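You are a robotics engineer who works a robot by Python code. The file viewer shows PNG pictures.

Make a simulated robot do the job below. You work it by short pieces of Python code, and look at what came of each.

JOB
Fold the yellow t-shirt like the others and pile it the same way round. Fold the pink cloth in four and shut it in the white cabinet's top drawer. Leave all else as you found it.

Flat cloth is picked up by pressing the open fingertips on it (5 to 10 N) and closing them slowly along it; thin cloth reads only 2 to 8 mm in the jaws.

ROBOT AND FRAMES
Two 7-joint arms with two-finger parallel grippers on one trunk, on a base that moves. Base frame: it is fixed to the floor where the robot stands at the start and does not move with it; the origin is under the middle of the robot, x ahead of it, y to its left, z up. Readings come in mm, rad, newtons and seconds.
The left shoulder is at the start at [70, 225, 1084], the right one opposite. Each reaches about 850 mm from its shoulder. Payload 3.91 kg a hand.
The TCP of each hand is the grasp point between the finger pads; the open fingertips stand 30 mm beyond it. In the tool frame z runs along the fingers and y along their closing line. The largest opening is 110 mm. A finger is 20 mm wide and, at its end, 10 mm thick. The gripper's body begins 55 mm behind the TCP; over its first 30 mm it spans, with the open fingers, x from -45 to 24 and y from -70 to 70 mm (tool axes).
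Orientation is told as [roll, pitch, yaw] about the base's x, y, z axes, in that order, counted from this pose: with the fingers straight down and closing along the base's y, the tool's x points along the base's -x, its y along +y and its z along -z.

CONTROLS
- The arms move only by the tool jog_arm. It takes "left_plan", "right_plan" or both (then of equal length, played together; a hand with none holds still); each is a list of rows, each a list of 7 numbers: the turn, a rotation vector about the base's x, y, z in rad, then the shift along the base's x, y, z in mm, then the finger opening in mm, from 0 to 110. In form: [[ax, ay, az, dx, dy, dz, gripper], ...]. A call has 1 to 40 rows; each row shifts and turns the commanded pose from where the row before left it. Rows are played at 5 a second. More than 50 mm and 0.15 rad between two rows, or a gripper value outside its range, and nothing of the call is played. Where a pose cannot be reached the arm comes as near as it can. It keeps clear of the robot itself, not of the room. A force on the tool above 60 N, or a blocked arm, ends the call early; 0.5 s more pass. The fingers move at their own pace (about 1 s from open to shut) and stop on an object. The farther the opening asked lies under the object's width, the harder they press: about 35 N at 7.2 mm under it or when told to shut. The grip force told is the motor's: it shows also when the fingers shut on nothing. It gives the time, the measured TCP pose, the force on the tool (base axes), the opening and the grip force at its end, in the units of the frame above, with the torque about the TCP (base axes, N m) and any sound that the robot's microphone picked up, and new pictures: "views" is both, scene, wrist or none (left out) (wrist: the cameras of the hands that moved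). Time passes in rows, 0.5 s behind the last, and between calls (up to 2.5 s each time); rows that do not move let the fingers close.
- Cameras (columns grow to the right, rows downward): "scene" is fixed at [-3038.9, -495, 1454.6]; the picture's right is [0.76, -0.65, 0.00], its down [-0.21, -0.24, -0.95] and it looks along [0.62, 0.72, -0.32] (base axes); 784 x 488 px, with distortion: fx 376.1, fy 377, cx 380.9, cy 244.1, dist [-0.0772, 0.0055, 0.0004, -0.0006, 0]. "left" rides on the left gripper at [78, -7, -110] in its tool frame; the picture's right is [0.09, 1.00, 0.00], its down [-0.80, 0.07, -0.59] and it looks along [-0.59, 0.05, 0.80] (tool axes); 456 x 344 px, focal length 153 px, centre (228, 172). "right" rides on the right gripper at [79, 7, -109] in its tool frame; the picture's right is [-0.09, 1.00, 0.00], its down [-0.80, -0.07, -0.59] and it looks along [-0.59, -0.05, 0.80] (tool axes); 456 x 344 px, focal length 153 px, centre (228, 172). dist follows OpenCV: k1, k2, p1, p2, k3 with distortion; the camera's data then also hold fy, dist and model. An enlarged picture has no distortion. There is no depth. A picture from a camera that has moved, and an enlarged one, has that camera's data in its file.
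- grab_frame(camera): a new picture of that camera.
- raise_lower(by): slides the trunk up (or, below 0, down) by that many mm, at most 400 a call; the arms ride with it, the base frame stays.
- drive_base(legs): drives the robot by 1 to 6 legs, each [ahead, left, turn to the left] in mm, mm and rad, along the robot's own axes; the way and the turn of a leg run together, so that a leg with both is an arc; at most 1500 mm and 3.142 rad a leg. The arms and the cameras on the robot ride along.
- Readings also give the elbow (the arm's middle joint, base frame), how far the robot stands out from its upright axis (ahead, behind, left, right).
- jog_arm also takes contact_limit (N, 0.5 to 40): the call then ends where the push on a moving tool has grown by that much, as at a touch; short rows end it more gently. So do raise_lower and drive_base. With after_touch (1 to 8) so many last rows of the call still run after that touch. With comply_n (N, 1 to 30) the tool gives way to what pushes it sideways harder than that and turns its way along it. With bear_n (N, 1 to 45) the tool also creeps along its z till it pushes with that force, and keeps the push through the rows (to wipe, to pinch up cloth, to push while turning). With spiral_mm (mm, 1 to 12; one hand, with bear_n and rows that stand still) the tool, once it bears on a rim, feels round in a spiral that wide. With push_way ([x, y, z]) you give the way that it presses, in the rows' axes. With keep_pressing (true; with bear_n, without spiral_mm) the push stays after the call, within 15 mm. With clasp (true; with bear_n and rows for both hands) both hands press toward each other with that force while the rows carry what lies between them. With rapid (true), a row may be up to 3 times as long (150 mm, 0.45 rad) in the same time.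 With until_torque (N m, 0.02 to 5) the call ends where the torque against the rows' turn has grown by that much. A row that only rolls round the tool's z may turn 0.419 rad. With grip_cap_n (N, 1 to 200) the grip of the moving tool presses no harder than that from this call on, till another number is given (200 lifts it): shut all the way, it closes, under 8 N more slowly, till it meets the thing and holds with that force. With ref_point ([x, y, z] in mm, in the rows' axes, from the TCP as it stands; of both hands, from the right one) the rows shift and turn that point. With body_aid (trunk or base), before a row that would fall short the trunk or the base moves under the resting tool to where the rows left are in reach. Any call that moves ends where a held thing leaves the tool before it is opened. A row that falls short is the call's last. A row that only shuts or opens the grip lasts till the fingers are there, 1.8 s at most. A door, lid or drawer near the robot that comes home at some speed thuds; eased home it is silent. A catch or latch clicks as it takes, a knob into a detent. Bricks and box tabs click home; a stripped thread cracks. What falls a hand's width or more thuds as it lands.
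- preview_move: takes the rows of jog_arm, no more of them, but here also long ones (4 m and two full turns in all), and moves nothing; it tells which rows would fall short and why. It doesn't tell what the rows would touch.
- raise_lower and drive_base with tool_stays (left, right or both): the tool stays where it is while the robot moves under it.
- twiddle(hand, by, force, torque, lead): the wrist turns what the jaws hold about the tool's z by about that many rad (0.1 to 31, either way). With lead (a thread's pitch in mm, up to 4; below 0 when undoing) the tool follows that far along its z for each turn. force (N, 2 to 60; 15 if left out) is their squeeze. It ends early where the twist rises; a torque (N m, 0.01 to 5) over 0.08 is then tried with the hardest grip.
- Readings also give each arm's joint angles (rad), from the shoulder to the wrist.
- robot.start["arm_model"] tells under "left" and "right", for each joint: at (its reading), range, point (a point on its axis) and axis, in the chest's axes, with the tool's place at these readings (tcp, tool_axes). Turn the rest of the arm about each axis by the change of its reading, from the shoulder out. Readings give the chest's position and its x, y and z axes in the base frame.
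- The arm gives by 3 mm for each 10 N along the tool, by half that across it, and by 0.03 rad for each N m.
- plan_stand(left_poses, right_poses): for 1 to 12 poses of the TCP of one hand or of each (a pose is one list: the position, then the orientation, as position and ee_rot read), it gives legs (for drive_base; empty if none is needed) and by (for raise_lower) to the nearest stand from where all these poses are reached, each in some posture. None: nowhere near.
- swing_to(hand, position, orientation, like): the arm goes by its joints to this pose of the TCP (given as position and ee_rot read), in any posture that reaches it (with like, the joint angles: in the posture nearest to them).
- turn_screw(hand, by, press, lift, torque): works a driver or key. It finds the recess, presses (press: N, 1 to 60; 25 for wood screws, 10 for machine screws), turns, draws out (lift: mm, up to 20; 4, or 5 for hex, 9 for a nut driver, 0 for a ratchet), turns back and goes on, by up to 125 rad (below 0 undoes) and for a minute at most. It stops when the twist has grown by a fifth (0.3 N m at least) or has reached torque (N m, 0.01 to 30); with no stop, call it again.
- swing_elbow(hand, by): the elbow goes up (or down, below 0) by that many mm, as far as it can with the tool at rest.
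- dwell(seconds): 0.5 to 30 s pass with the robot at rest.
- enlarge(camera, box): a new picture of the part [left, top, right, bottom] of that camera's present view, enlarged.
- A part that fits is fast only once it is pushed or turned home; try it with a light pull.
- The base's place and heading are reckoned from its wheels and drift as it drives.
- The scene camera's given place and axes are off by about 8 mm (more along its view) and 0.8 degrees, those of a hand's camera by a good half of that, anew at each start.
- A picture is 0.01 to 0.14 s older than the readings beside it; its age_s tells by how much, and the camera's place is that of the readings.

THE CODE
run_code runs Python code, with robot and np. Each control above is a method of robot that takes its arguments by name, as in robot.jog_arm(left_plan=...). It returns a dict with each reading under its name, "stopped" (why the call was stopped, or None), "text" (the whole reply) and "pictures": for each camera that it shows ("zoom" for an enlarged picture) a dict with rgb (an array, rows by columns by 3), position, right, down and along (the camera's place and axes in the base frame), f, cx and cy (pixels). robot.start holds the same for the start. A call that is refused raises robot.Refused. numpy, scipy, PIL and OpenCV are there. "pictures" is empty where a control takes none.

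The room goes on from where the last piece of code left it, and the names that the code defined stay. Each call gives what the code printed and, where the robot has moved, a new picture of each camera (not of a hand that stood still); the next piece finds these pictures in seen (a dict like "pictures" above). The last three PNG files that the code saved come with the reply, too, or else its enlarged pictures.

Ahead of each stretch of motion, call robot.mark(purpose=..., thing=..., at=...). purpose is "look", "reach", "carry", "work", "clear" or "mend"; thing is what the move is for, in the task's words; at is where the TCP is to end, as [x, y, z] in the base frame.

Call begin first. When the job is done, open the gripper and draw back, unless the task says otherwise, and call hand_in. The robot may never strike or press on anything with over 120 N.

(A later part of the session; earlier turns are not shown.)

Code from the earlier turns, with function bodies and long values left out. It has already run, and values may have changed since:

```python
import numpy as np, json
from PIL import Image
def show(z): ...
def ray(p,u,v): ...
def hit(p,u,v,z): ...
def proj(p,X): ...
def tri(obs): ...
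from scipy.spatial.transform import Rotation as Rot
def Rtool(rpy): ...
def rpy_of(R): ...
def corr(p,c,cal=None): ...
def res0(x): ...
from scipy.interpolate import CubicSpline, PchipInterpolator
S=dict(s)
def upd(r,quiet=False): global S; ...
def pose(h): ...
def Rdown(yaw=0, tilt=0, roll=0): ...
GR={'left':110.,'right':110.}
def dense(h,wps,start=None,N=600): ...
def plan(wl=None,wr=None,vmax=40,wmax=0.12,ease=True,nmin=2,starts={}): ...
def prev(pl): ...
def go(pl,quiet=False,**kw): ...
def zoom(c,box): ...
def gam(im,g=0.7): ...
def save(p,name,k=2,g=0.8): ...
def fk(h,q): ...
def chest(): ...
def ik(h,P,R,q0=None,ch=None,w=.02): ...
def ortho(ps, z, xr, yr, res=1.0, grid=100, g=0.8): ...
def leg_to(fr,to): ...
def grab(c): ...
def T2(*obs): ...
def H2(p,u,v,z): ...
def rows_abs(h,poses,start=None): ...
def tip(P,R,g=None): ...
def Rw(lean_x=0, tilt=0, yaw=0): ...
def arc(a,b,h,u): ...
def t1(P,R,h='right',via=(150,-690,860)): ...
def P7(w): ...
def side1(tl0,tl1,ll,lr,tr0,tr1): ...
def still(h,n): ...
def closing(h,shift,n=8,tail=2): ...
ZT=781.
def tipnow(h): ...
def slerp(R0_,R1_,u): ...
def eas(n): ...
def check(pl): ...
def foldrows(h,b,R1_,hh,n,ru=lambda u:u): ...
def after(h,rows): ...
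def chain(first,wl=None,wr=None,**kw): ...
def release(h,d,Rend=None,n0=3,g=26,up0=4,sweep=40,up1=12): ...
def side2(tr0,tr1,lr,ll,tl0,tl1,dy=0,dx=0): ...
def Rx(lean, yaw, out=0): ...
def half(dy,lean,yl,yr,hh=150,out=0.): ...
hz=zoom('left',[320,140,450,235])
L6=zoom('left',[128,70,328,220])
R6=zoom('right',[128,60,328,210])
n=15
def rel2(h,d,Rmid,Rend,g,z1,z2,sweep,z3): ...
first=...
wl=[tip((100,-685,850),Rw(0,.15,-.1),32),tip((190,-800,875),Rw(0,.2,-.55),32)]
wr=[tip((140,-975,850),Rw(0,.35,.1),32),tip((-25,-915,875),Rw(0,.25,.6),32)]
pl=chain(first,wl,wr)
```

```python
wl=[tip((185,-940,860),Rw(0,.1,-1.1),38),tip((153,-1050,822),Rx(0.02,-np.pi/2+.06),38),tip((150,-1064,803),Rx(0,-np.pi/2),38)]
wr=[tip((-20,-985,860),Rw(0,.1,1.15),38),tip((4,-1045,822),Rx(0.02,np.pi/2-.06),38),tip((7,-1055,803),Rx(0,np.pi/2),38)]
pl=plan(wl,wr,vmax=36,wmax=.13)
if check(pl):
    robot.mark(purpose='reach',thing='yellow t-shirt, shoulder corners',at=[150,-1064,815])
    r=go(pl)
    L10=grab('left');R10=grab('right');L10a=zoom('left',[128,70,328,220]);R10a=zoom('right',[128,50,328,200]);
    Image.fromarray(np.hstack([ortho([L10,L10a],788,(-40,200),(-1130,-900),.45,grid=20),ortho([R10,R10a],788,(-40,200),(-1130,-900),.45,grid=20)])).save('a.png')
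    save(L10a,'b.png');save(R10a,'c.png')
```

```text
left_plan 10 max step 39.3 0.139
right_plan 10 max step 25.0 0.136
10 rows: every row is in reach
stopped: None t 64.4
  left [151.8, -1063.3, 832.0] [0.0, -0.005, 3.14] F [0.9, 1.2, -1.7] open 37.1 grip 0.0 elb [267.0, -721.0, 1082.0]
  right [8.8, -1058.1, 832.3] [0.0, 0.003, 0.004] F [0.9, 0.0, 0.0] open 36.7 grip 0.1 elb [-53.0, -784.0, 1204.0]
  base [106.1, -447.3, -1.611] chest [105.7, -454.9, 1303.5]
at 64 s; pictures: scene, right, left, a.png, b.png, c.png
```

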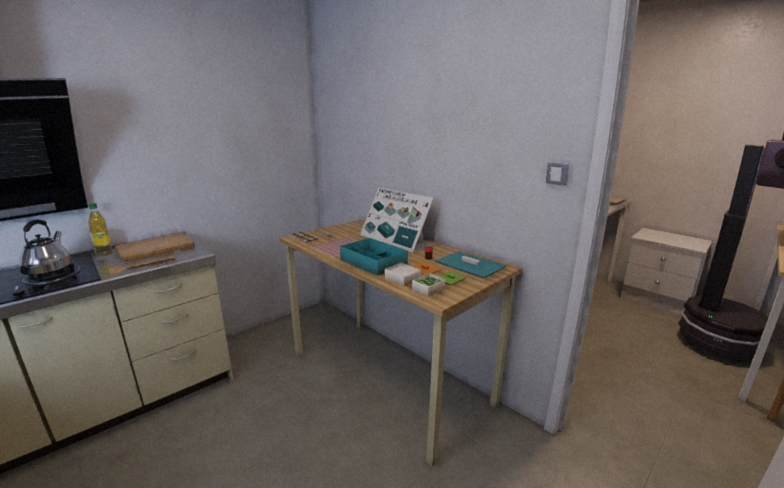

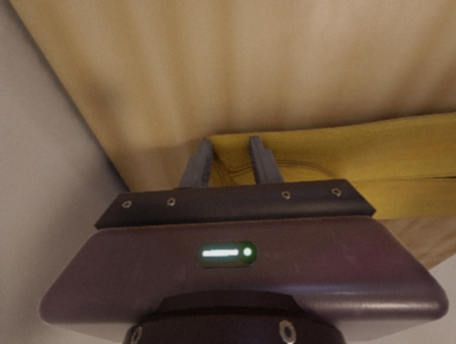

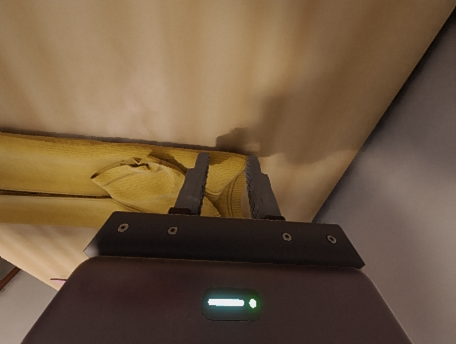

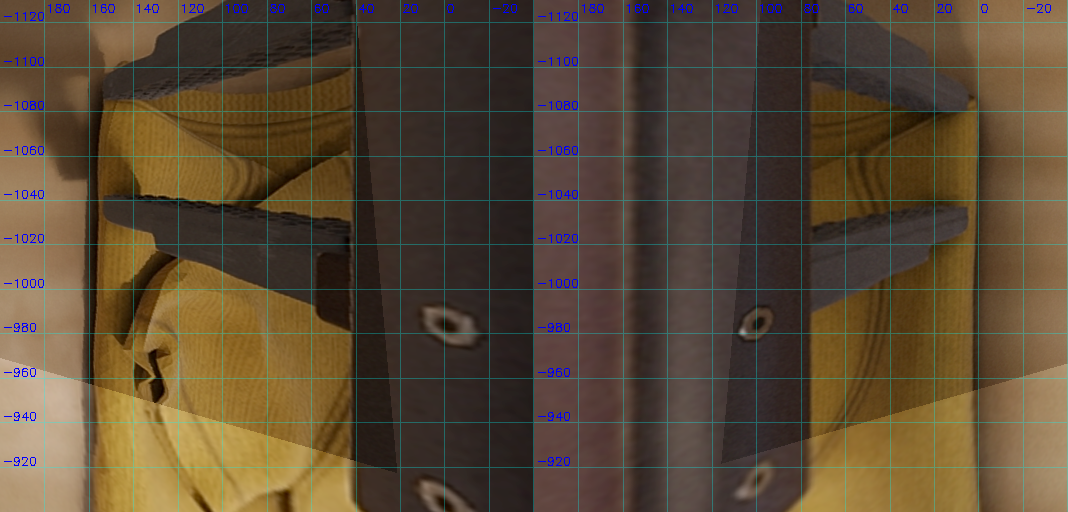

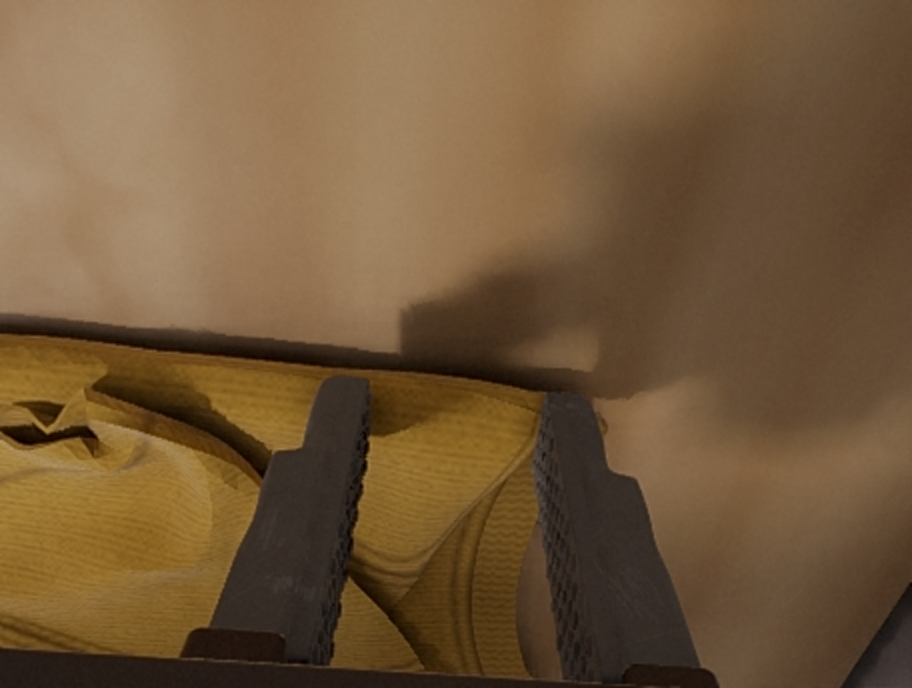

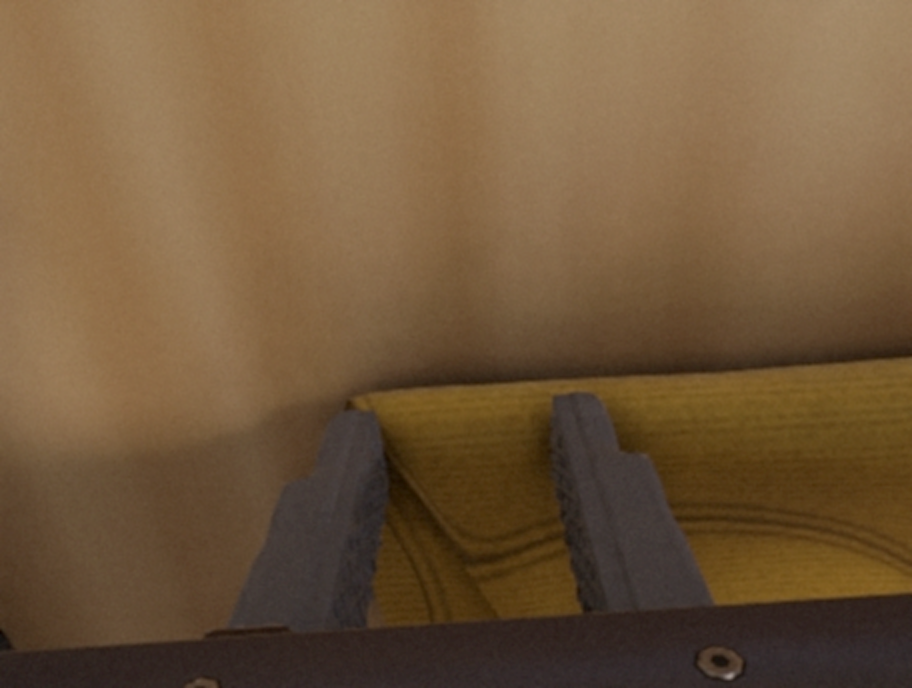

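```python
def rollpath(a,b,hh,n,R0_,R1_,ru=lambda u:u):
    a=np.array(a,float);b=np.array(b,float);D=np.linalg.norm((b-a)[:2])
    ss=np.array([0,8,25,55,D*.5,D-70,D-25,D]);zz=np.array([a[2],a[2]+14,a[2]+hh*.62,a[2]+hh*.93,a[2]+hh,a[2]+hh*.95,b[2]+(a[2]+hh-b[2])*.45,b[2]])
    f=PchipInterpolator(ss,zz);sd=np.linspace(0,D,400);L=np.r_[0,np.cumsum(np.hypot(np.diff(sd),np.diff(f(sd))))]
    out=[]
    for u in eas(n):
        s_=np.interp(u*L[-1],L,sd);P=a+(b-a)*s_/D;P[2]=f(s_);out.append(tip(P,slerp(R0_,R1_,ru(u))))
    return out
YL,YR=-np.pi/2,np.pi/2
test=dict(left_plan=rows_abs('left',[tip((147,-1049,785),Rx(0,YL))]+rollpath((147,-1049,785),(152,-706,810),55,16,Rx(0,YL),Rx(.5,YL))+[tip((152,-655,808),Rx(.15,YL))]),
          right_plan=rows_abs('right',[tip((11,-1043,785),Rx(0,YR))]+rollpath((11,-1043,785),(15,-712,810),55,16,Rx(0,YR),Rx(.5,YR))+[tip((15,-660,808),Rx(.15,YR))]))
ok=check(test)
def closing(h,shift,n=7,tail=3):
    g=list(np.linspace(GR[h],8,n)[1:])+[0.];d=np.array(shift,float)/n
    return [[0,0,0,*d.tolist(),float(x)] for x in g]+[[0,0,0,0,0,0,0.]]*tail
if ok:
    pl=dict(left_plan=still('left',9),right_plan=still('right',9))
    for i in range(2):
        pl['left_plan'][i][3]=-2.2;pl['right_plan'][i][3]=1.1
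    r=go(pl,bear_n=8)
    if min(S['left_contact_force'][2],S['right_contact_force'][2])>4:
        r=go(dict(left_plan=closing('left',(0,14,0),8),right_plan=closing('right',(0,14,0),8)),bear_n=8)
    L6=zoom('left',[128,70,328,220]);R6=zoom('right',[128,60,328,210]);save(L6,'a.png');save(R6,'b.png')
    print(tipnow('left'),tipnow('right'))
```

```text
left_plan 18 max step 41.1 0.35
right_plan 18 max step 42.1 0.35
18 rows: every row is in reach
stopped: None t 66.7
  left [147.3, -1064.6, 814.1] [0.0, -0.005, 3.14] F [-0.2, 0.8, 7.5] open 37.1 grip 0.1 elb [263.0, -730.0, 1091.0]
  right [10.9, -1057.4, 814.4] [0.0, 0.003, 0.004] F [1.9, -1.6, 8.0] open 36.7 grip 0.1 elb [-44.0, -776.0, 1190.0]
  base [106.1, -447.3, -1.611] chest [105.8, -452.8, 1303.6]
stopped: None t 69.0
  left [146.8, -1050.9, 814.5] [0.009, -0.007, 3.135] F [0.0, -2.4, 7.1] open 8.2 grip 4.7 elb [267.0, -712.0, 1074.0]
  right [11.2, -1044.9, 814.6] [-0.002, -0.003, 0.005] F [0.3, -2.3, 7.2] open 9.0 grip 4.7 elb [-68.0, -786.0, 1201.0]
  base [106.1, -447.4, -1.611] chest [105.7, -453.3, 1303.5]
[  146.6 -1051.2   784.5] [   11.3 -1045.    784.6]
at 69 s; pictures: scene, right, left, a.png, b.png
```

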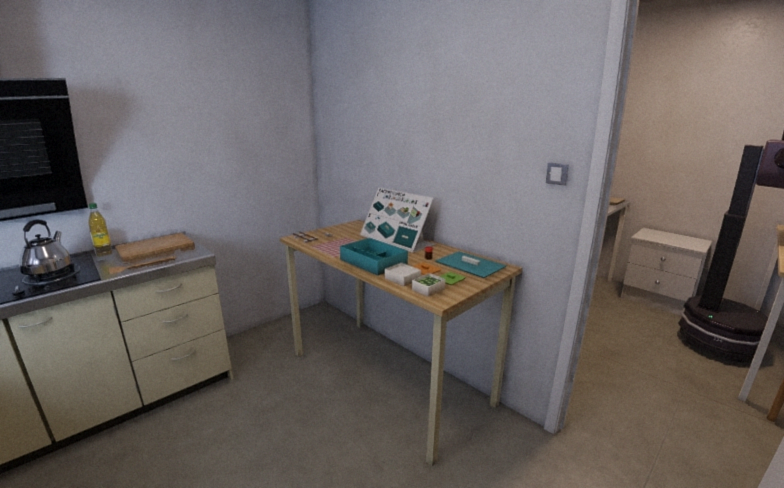

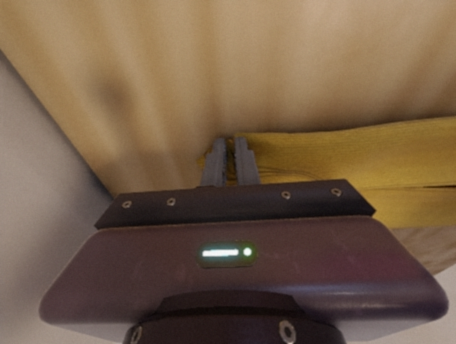

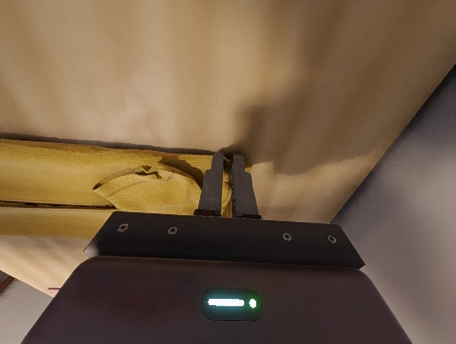

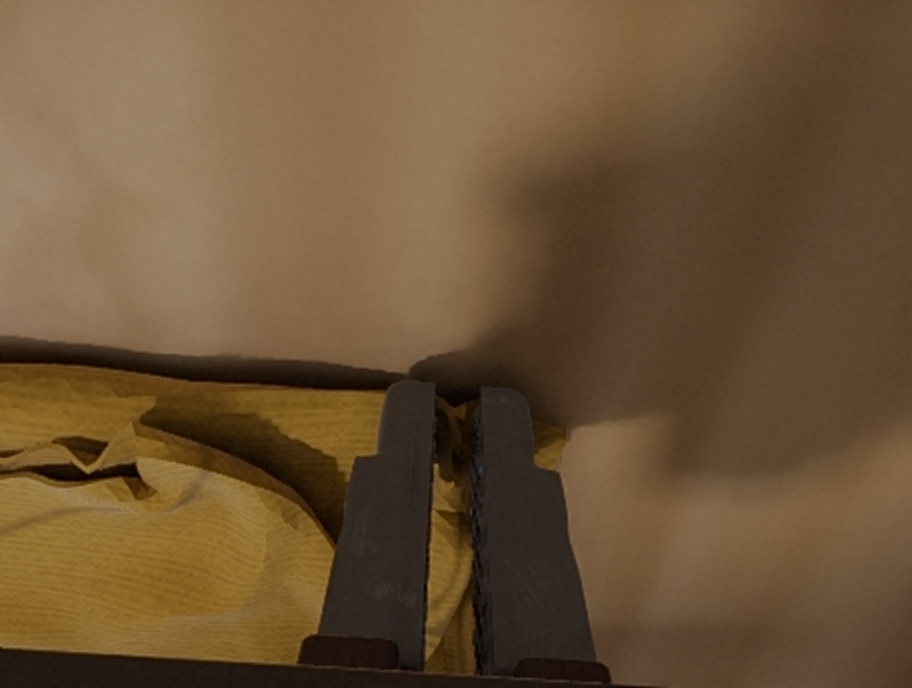

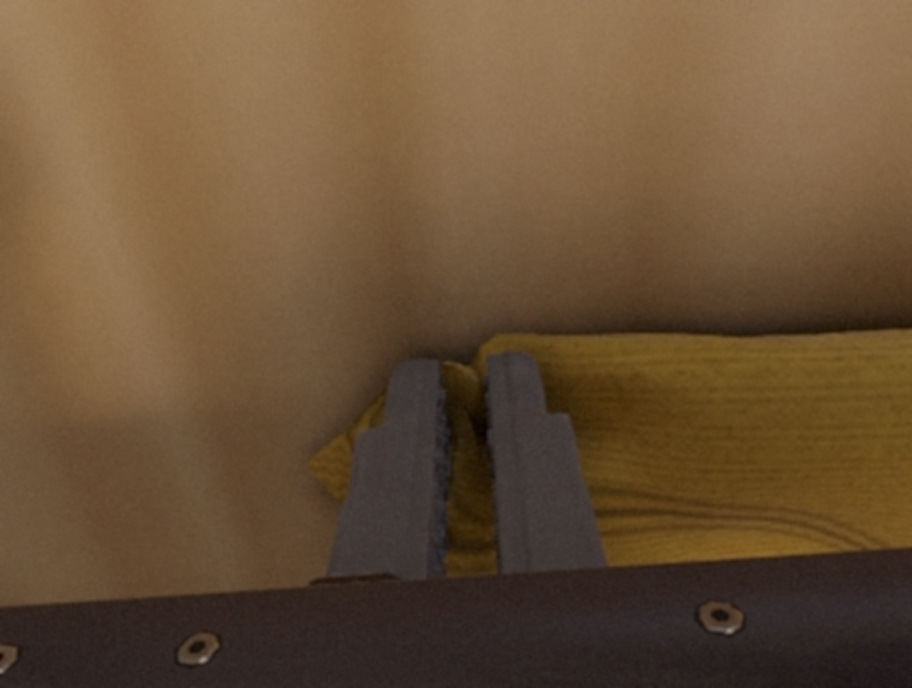

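```python
r=upd(robot.dwell(seconds=0.5))
pl=dict(left_plan=rows_abs('left',rollpath(tipnow('left'),(152,-708,812),55,19,pose('left')[1],Rx(.5,YL))),
        right_plan=rows_abs('right',rollpath(tipnow('right'),(15,-714,812),55,19,pose('right')[1],Rx(.5,YR))))
if check(pl) and min(S['left_opening'],S['right_opening'])>3:
    robot.mark(purpose='work',thing='yellow t-shirt, fold in half',at=[152,-694,836])
    r=go(pl)
    L7=grab('left');R7=grab('right');L7a=zoom('left',[100,40,400,265]);R7a=zoom('right',[40,20,340,245])
    Image.fromarray(np.hstack([ortho([L7,L7a],795,(-80,250),(-950,-600),.6,grid=50),ortho([R7,R7a],795,(-80,250),(-950,-600),.6,grid=50)])).save('a.png')
    save(L7a,'b.png');save(R7a,'c.png')
    print(tipnow('left'),tipnow('right'))
```

```text
stopped: None t 69.5
  left [146.8, -1050.8, 814.5] [0.009, -0.007, 3.135] F [0.0, -2.4, 7.1] open 8.2 grip 4.9 elb [267.0, -712.0, 1074.0]
  right [11.2, -1044.9, 814.6] [-0.002, -0.003, 0.005] F [0.1, -2.2, 7.1] open 9.0 grip 5.5 elb [-68.0, -786.0, 1201.0]
  base [106.1, -447.3, -1.611] chest [105.6, -453.3, 1303.6]
left_plan 19 max step 22.3 0.028
right_plan 19 max step 21.7 0.029
19 rows: every row is in reach
stopped: None t 74.5
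  left [150.8, -691.9, 834.0] [0.489, 0.005, -3.136] F [0.9, 0.8, -1.4] open 3.5 grip 29.8 elb [472.0, -710.0, 1113.0]
  right [12.8, -695.4, 835.8] [-0.497, -0.002, -0.002] F [-0.9, -0.6, 0.7] open 3.9 grip 25.6 elb [-239.0, -734.0, 1142.0]
  base [106.1, -447.3, -1.611] chest [105.8, -451.8, 1302.9]
[ 151.  -706.   807.5] [  12.8 -709.7  809.4]
at 75 s; pictures: scene, right, left, a.png, b.png, c.png
```

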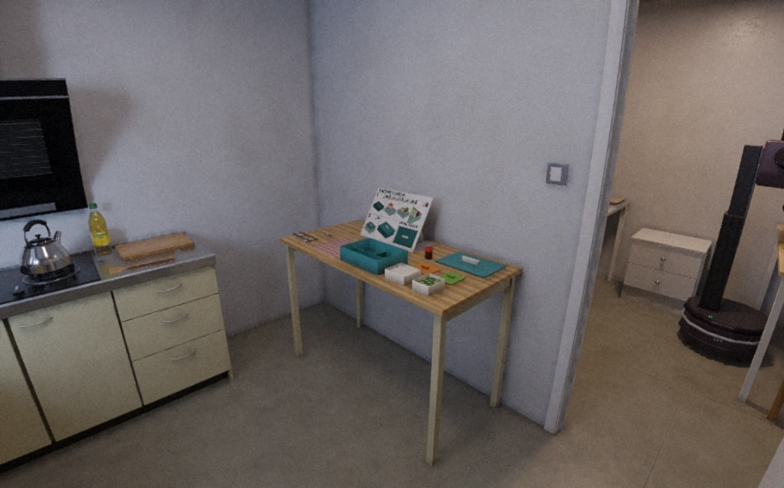

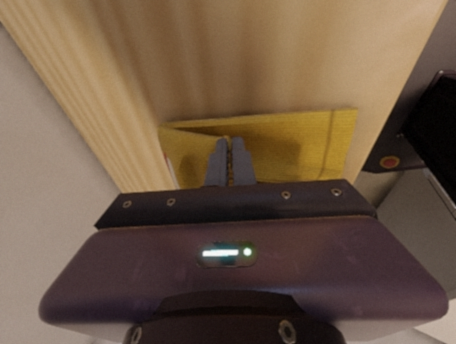

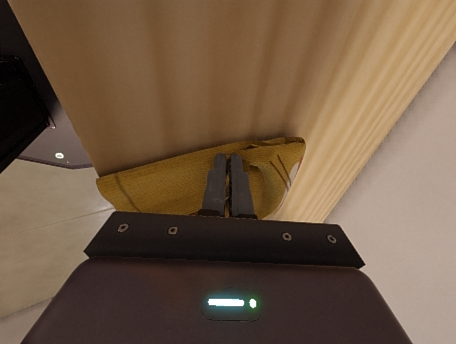

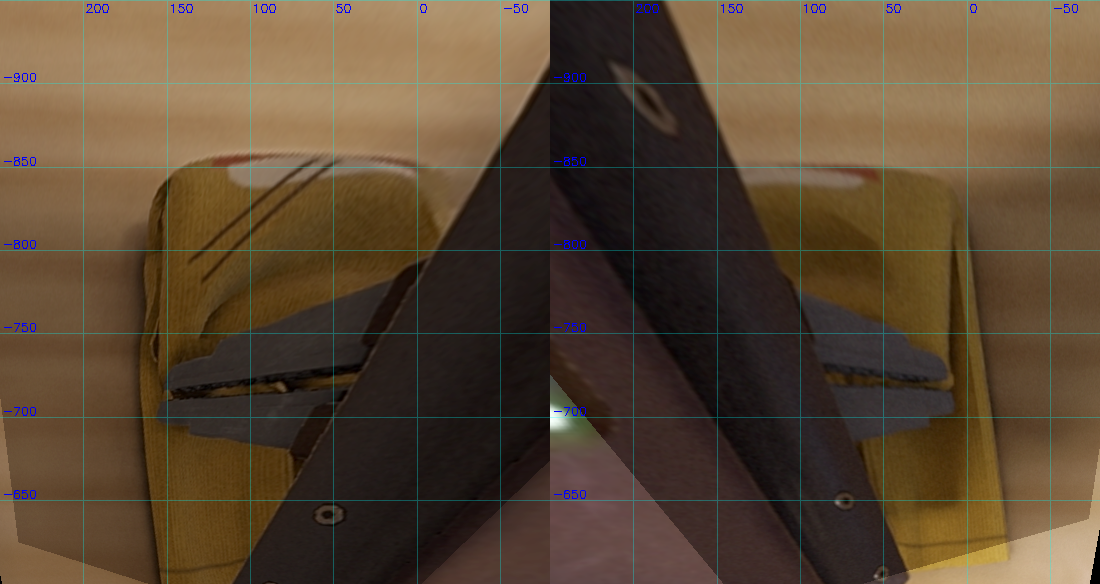

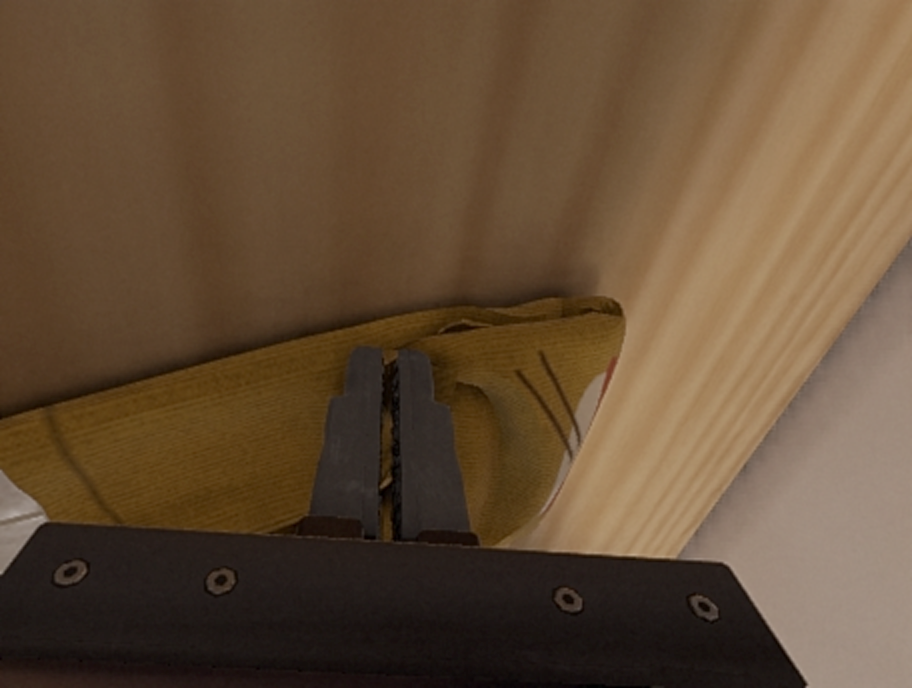

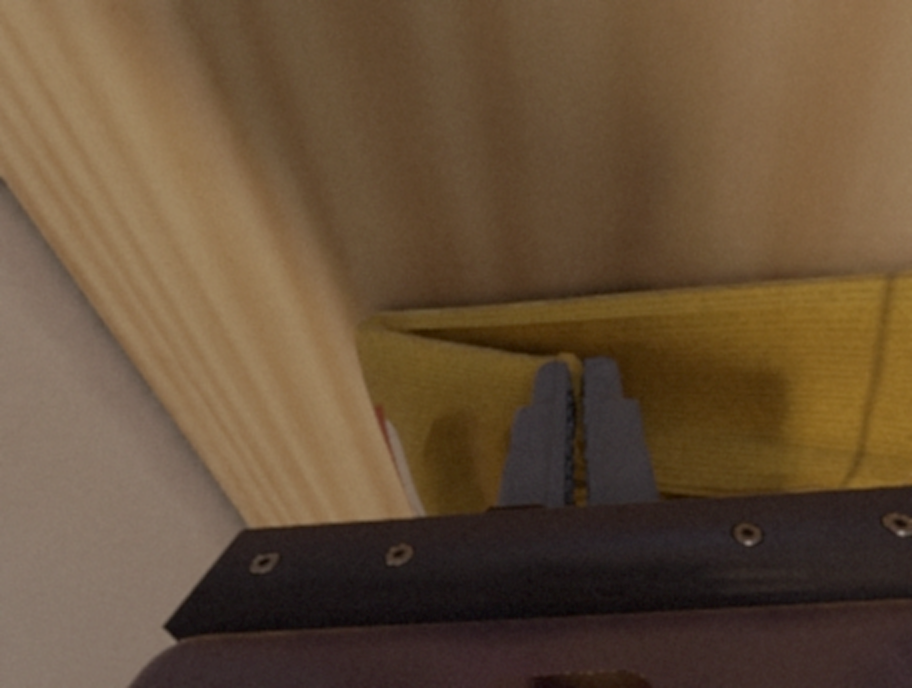

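```python
print('hem R',hit(R7,358,109,786),'hem L',hit(L7,97,180,786),'table edge',hit(R7,400,90,781),hit(L7,60,100,781))
print('fold L',hit(L7,304,140,795),'fold R',hit(R7,159,127,795))
a=zoom('left',[70,130,190,220]);b_=zoom('left',[220,120,320,225]);c_=zoom('right',[280,90,400,190])
save(a,'a.png');save(b_,'b.png');save(c_,'c.png')
```

```text
hem R [ -22.5 -612.7  786. ] hem L [ 145.1 -592.   786. ] table edge [ -33.9 -593.8  781. ] [ 206.5 -592.8  781. ]
fold L [ 153.7 -838.6  795. ] fold R [   9.  -834.1  795. ]
at 75 s; pictures: a.png, b.png, c.png
```

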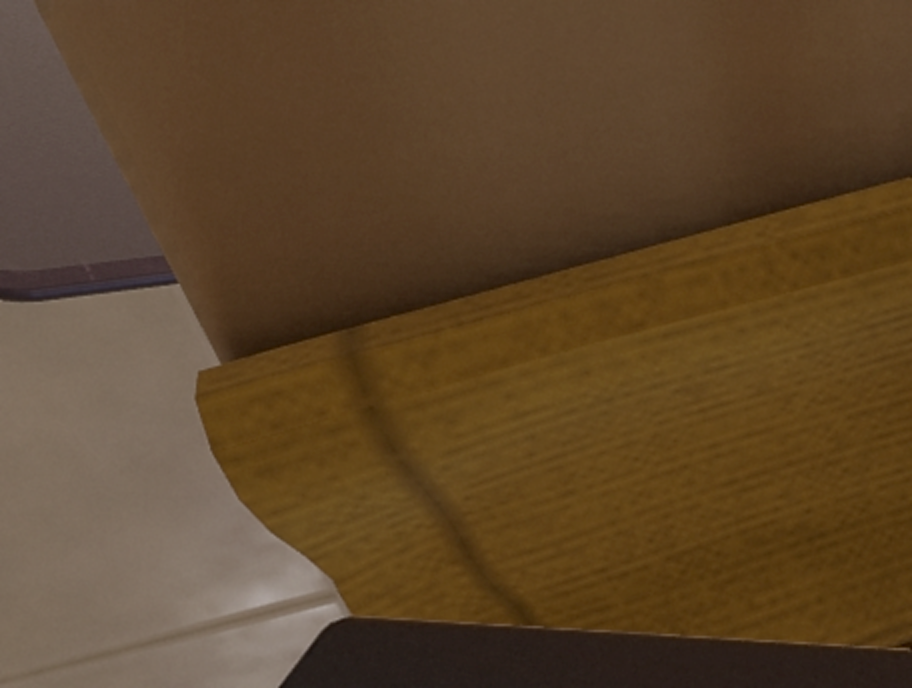

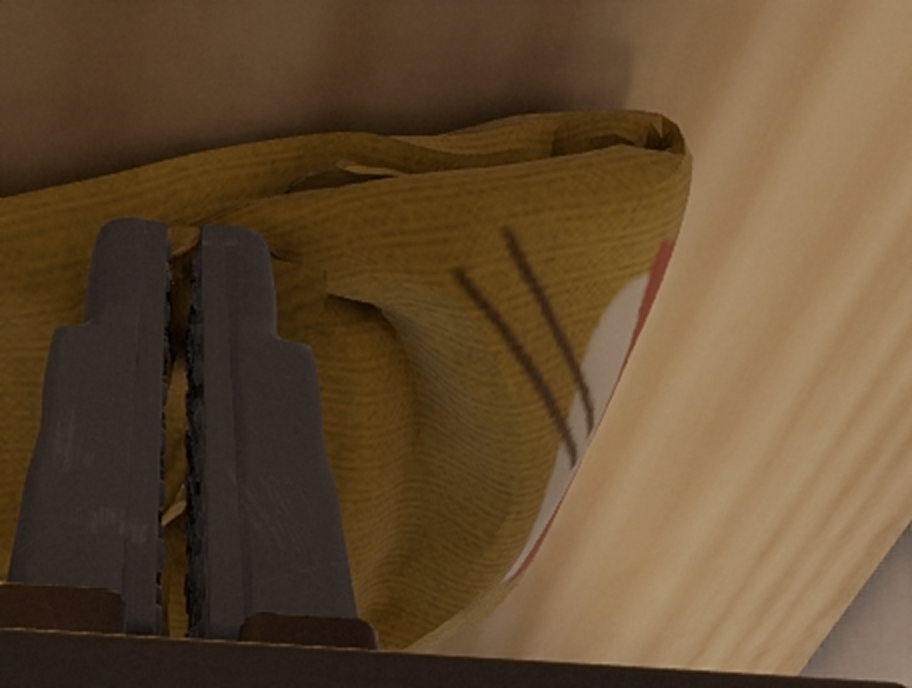

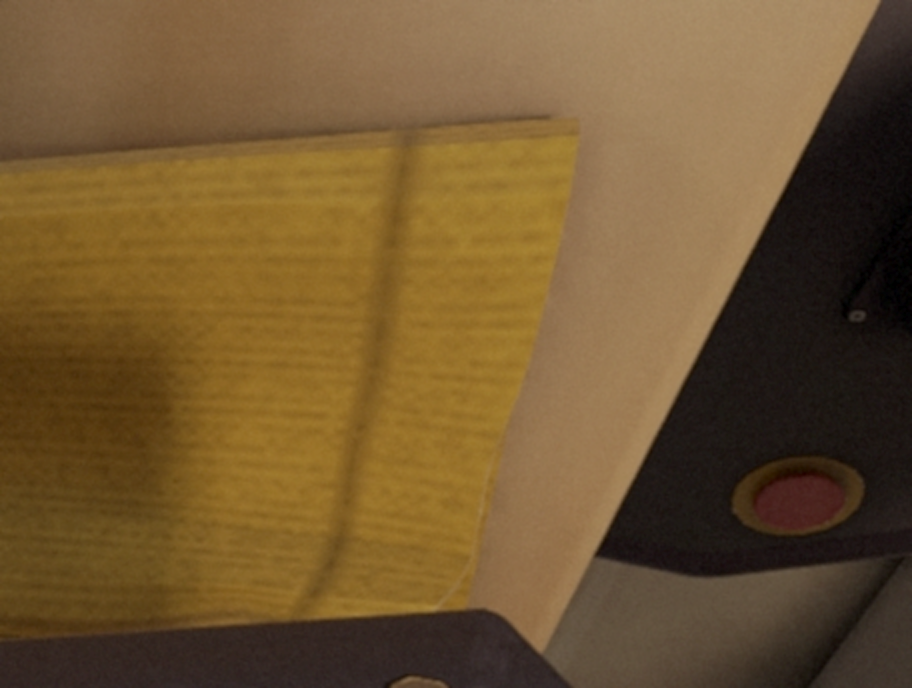

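```python
ya=0.14
def Rxy(lean,yaw,ya): return Rot.from_euler('z',ya).as_matrix()@Rx(lean,yaw)
def mendposes(dz=0,lean=.5):
    o=np.array([0,0,-dz])
    Lp=[tip(o+(153,-735,868),Rxy(.35,YL,0.03)),tip(o+(153,-762,908),Rxy(.25,YL,.08)),tip(o+(149,-725,922),Rxy(.28,YL,ya)),tip(o+(142,-676,872),Rxy(.4,YL,ya)),tip(o+(137,-644,810),Rxy(lean,YL,ya)),tip(o+(131,-598,806),Rxy(.15,YL,ya))]
    Rp=[tip(o+(15,-742,868),Rxy(.35,YR,0.03)),tip(o+(16,-775,906),Rxy(.25,YR,.08)),tip(o+(13,-745,920),Rxy(.28,YR,ya)),tip(o+(6,-696,870),Rxy(.4,YR,ya)),tip(o+(1,-664,810),Rxy(lean,YR,ya)),tip(o+(-5,-618,806),Rxy(.15,YR,ya))]
    return Lp,Rp
for dz in (0,90,120):
    Lp,Rp=mendposes(dz)
    o=np.array([0,0,-dz])
    print(dz);prev(dict(left_plan=rows_abs('left',[(pose('left')[0]+o,None)]+Lp),right_plan=rows_abs('right',[(pose('right')[0]+o,None)]+Rp)))
```

```text
0
7 rows: left hand would fall short: row 4, 5, 6, 7 (row 4: the arm would meet the robot's body; short by 33.0 mm and 0.052 rad; another posture of the arm reaches the last pose; with body_aid the robot looks for a place from which the rows are in reach)
90
7 rows: every row is in reach
120
7 rows: every row is in reach
at 75 s; pictures: scene
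```

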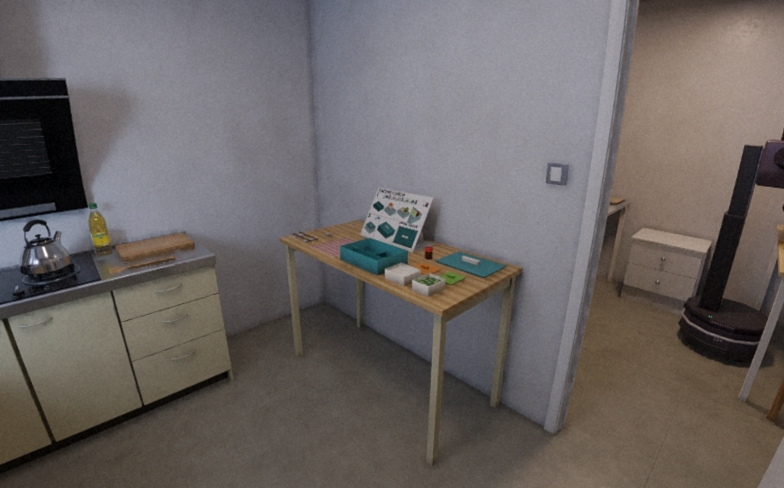

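```python
robot.mark(purpose='mend',thing='yellow t-shirt, half fold that slid',at=[151,-728,953])
pl=plan([tip((152,-738,824),Rxy(.32,YL,.07))],[tip((14,-750,824),Rxy(.32,YR,.07))],vmax=15,wmax=.06)
if check(pl):
    r=go(pl)
    r=upd(robot.raise_lower(by=100))
    L7=grab('left');R7=grab('right');L7a=zoom('left',[100,40,360,235]);R7a=zoom('right',[90,20,350,215])
    Image.fromarray(np.hstack([ortho([L7,L7a],788,(-80,250),(-950,-560),.6,grid=50),ortho([R7,R7a],788,(-80,250),(-950,-560),.6,grid=50)])).save('a.png')
    save(L7a,'b.png');save(R7a,'c.png')
    print(tipnow('left'),tipnow('right'))
```

```text
left_plan 4 max step 14.2 0.063
right_plan 4 max step 16.7 0.066
4 rows: every row is in reach
stopped: None t 76.1
  left [152.0, -728.4, 852.0] [0.326, -0.003, -3.073] F [0.3, 1.5, -1.9] open 3.1 grip 29.3 elb [495.0, -577.0, 1060.0]
  right [14.3, -740.1, 853.1] [-0.323, -0.002, 0.066] F [1.2, 0.1, -0.3] open 3.9 grip 25.5 elb [-255.0, -760.0, 1207.0]
  base [106.2, -447.3, -1.611] chest [105.8, -451.4, 1304.1]
stopped: None t 78.0
  left [151.7, -728.5, 951.2] [0.325, -0.003, -3.073] F [-0.3, 0.1, -1.8] open 3.1 grip 29.5 elb [495.0, -578.0, 1159.0]
  right [14.3, -740.0, 952.4] [-0.323, -0.002, 0.066] F [0.3, -1.3, -2.1] open 3.9 grip 25.5 elb [-253.0, -762.0, 1308.0]
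  base [106.1, -447.3, -1.611] chest [105.7, -452.0, 1403.2]
[ 152.3 -738.1  922.8] [  15.  -749.5  924. ]
at 78 s; pictures: scene, right, left, a.png, b.png, c.png
```

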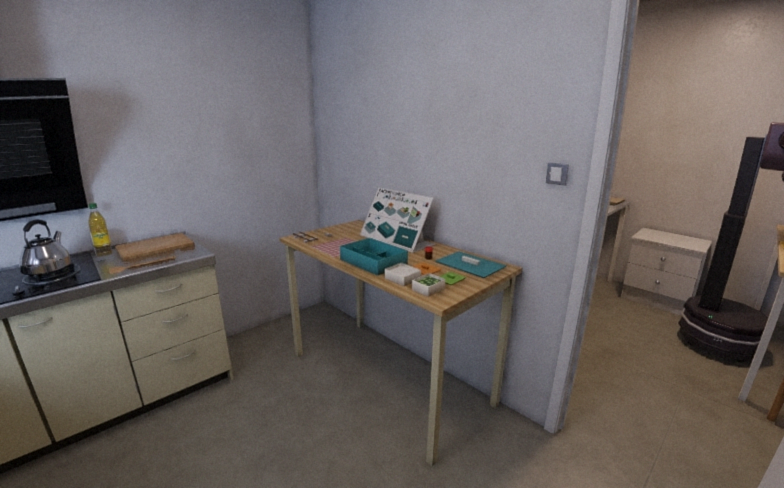

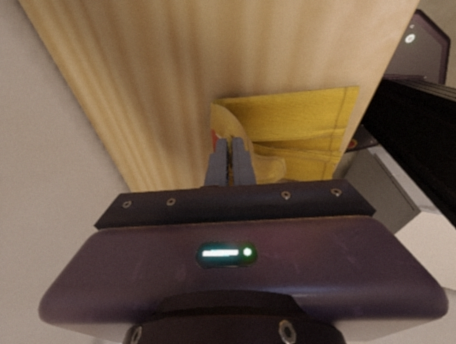

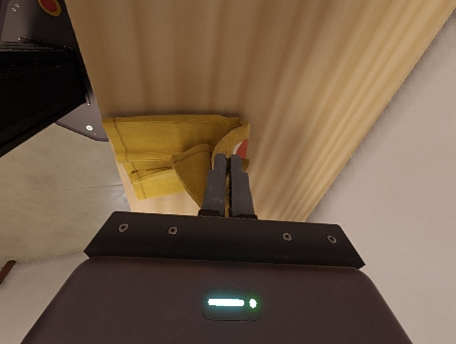

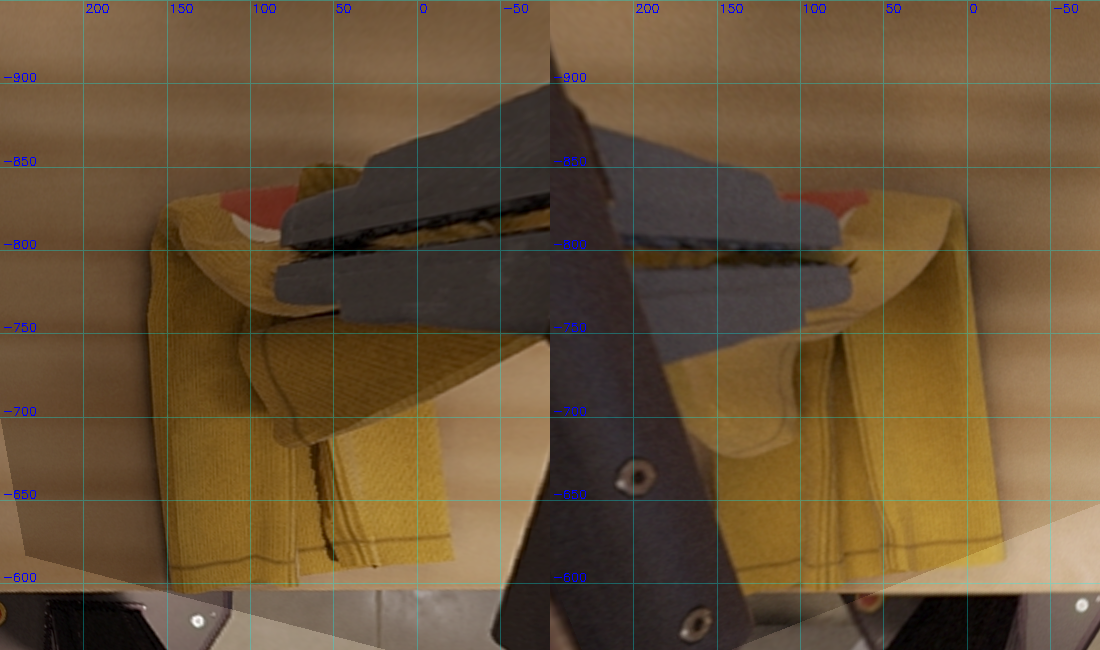

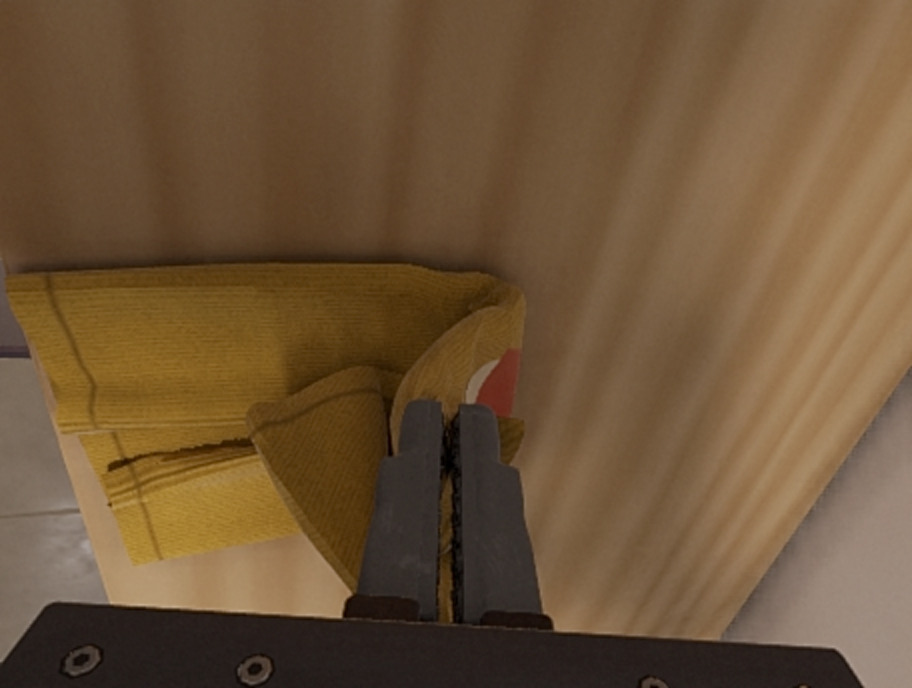

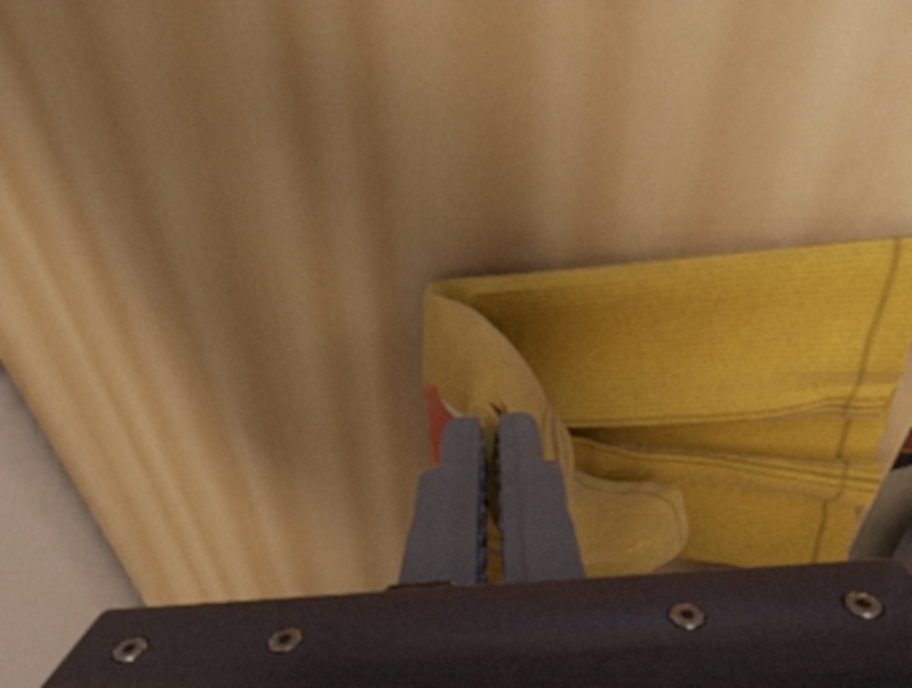

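```python
wl=[tip((149,-716,926),Rxy(.32,YL,.11)),tip((143,-675,880),Rxy(.38,YL,ya)),tip((139,-653,838),Rxy(.46,YL,ya)),tip((137,-645,812),Rxy(.5,YL,ya))]
wr=[tip((12,-734,924),Rxy(.32,YR,.11)),tip((6,-694,878),Rxy(.38,YR,ya)),tip((2,-672,837),Rxy(.46,YR,ya)),tip((1,-664,812),Rxy(.5,YR,ya))]
pl=plan(wl,wr,vmax=20)
if check(pl):
    robot.mark(purpose='work',thing='yellow t-shirt, fold in half',at=[135,-631,838])
    r=go(pl)
    L7=grab('left');R7=grab('right');L7a=zoom('left',[100,60,360,255]);R7a=zoom('right',[90,40,350,235])
    Image.fromarray(np.hstack([ortho([L7,L7a],792,(-80,250),(-950,-560),.6,grid=50),ortho([R7,R7a],792,(-80,250),(-950,-560),.6,grid=50)])).save('a.png')
    save(L7a,'b.png');save(R7a,'c.png')
    print(tipnow('left'),tipnow('right'))
```

```text
left_plan 10 max step 22.3 0.033
right_plan 10 max step 22.6 0.033
10 rows: every row is in reach
stopped: None t 81.6
  left [134.6, -630.6, 839.4] [0.49, 0.002, -3.002] F [0.4, -0.5, -0.8] open 3.1 grip 29.4 elb [402.0, -695.0, 1165.0]
  right [-1.9, -650.1, 839.3] [-0.494, 0.005, 0.141] F [1.4, 0.8, -1.0] open 3.5 grip 24.9 elb [-257.0, -700.0, 1214.0]
  base [106.1, -447.3, -1.611] chest [104.9, -451.2, 1403.4]
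[ 136.6 -644.6  812.9] [  -0.  -664.2  812.9]
at 82 s; pictures: scene, right, left, a.png, b.png, c.png
```

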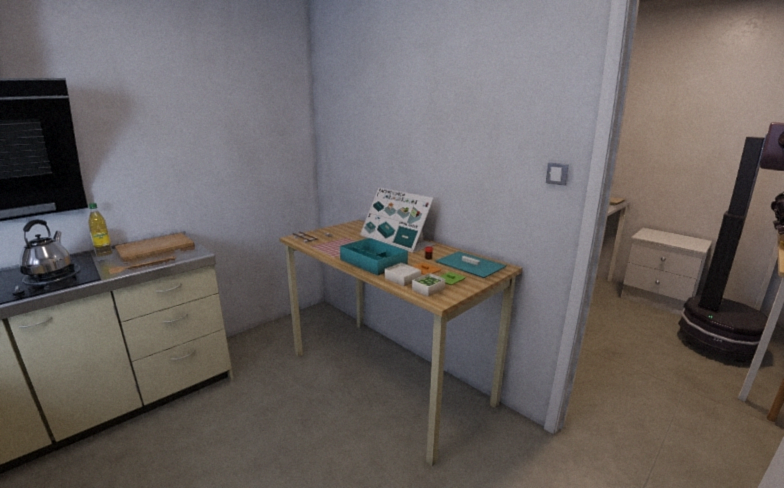

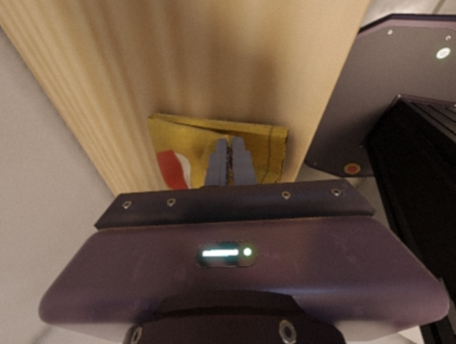

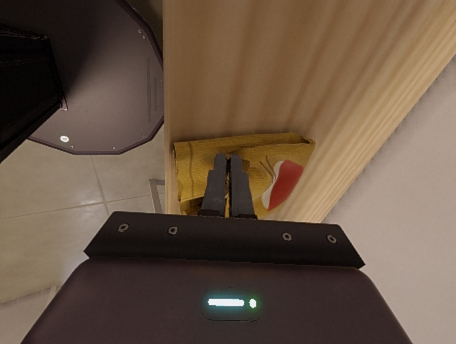

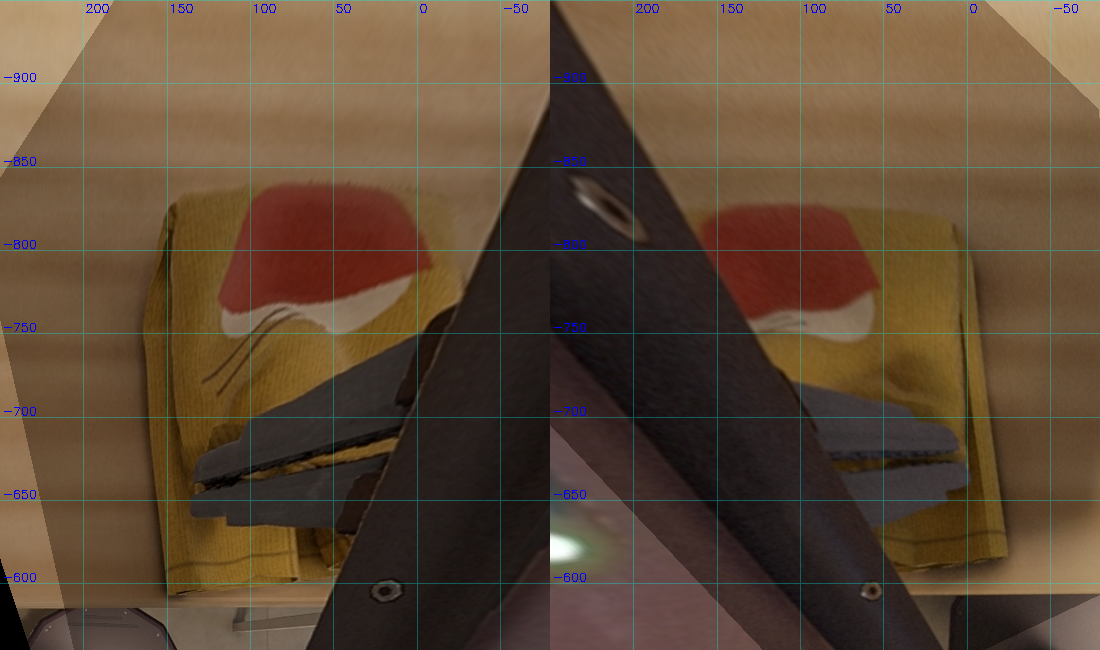

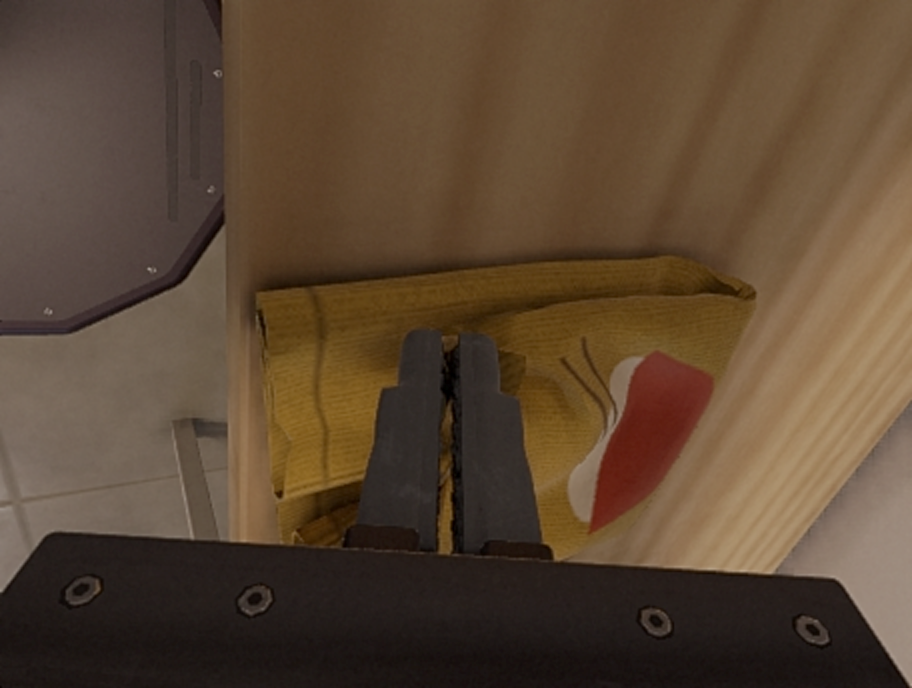

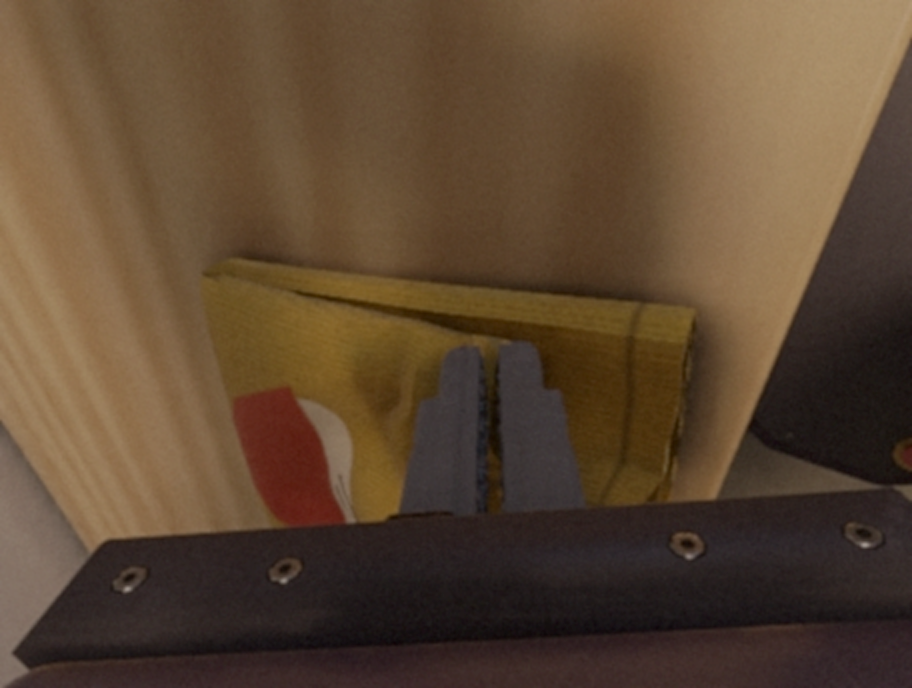

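```python
d=(-np.sin(ya),np.cos(ya),0)
first=dict(left_plan=rel2('left',d,Rxy(.35,YL,ya),Rxy(.1,YL,ya),30,813,809,56,818),right_plan=rel2('right',d,Rxy(.35,YR,ya),Rxy(.1,YR,ya),30,813,809,56,818))
wl=[tip((135,-605,862),Rxy(.1,YL,.12),40),tip((160,-735,880),Rxy(.08,YL,.08),48)]
wr=[tip((-8,-625,862),Rxy(.1,YR,.12),40),tip((0,-745,880),Rxy(.08,YR,.08),48)]
pl=chain(first,wl,wr,vmax=35)
if check(pl):
    robot.mark(purpose='clear',thing='yellow t-shirt, collar',at=[160,-733,910])
    r=go(pl)
    L8=grab('left');R8=grab('right');L8a=zoom('left',[90,50,350,245]);R8a=zoom('right',[120,30,380,225])
    Image.fromarray(np.hstack([ortho([L8,L8a],800,(-80,250),(-900,-540),.6,grid=50),ortho([R8,R8a],800,(-80,250),(-900,-540),.6,grid=50)])).save('a.png')
    save(L8a,'b.png');save(R8a,'c.png')
```

```text
left_plan 15 max step 37.4 0.081
right_plan 15 max step 33.8 0.081
15 rows: every row is in reach
stopped: None t 88.2
  left [160.8, -732.1, 909.7] [0.087, -0.003, -3.06] F [0.2, 0.2, -0.2] open 48.4 grip 0.1 elb [417.0, -466.0, 1124.0]
  right [0.3, -742.4, 910.0] [-0.085, 0.0, 0.08] F [1.2, -0.5, -1.6] open 48.8 grip 0.0 elb [-283.0, -627.0, 1180.0]
  base [106.1, -447.3, -1.611] chest [105.3, -451.0, 1404.2]
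at 88 s; pictures: scene, right, left, a.png, b.png, c.png
```

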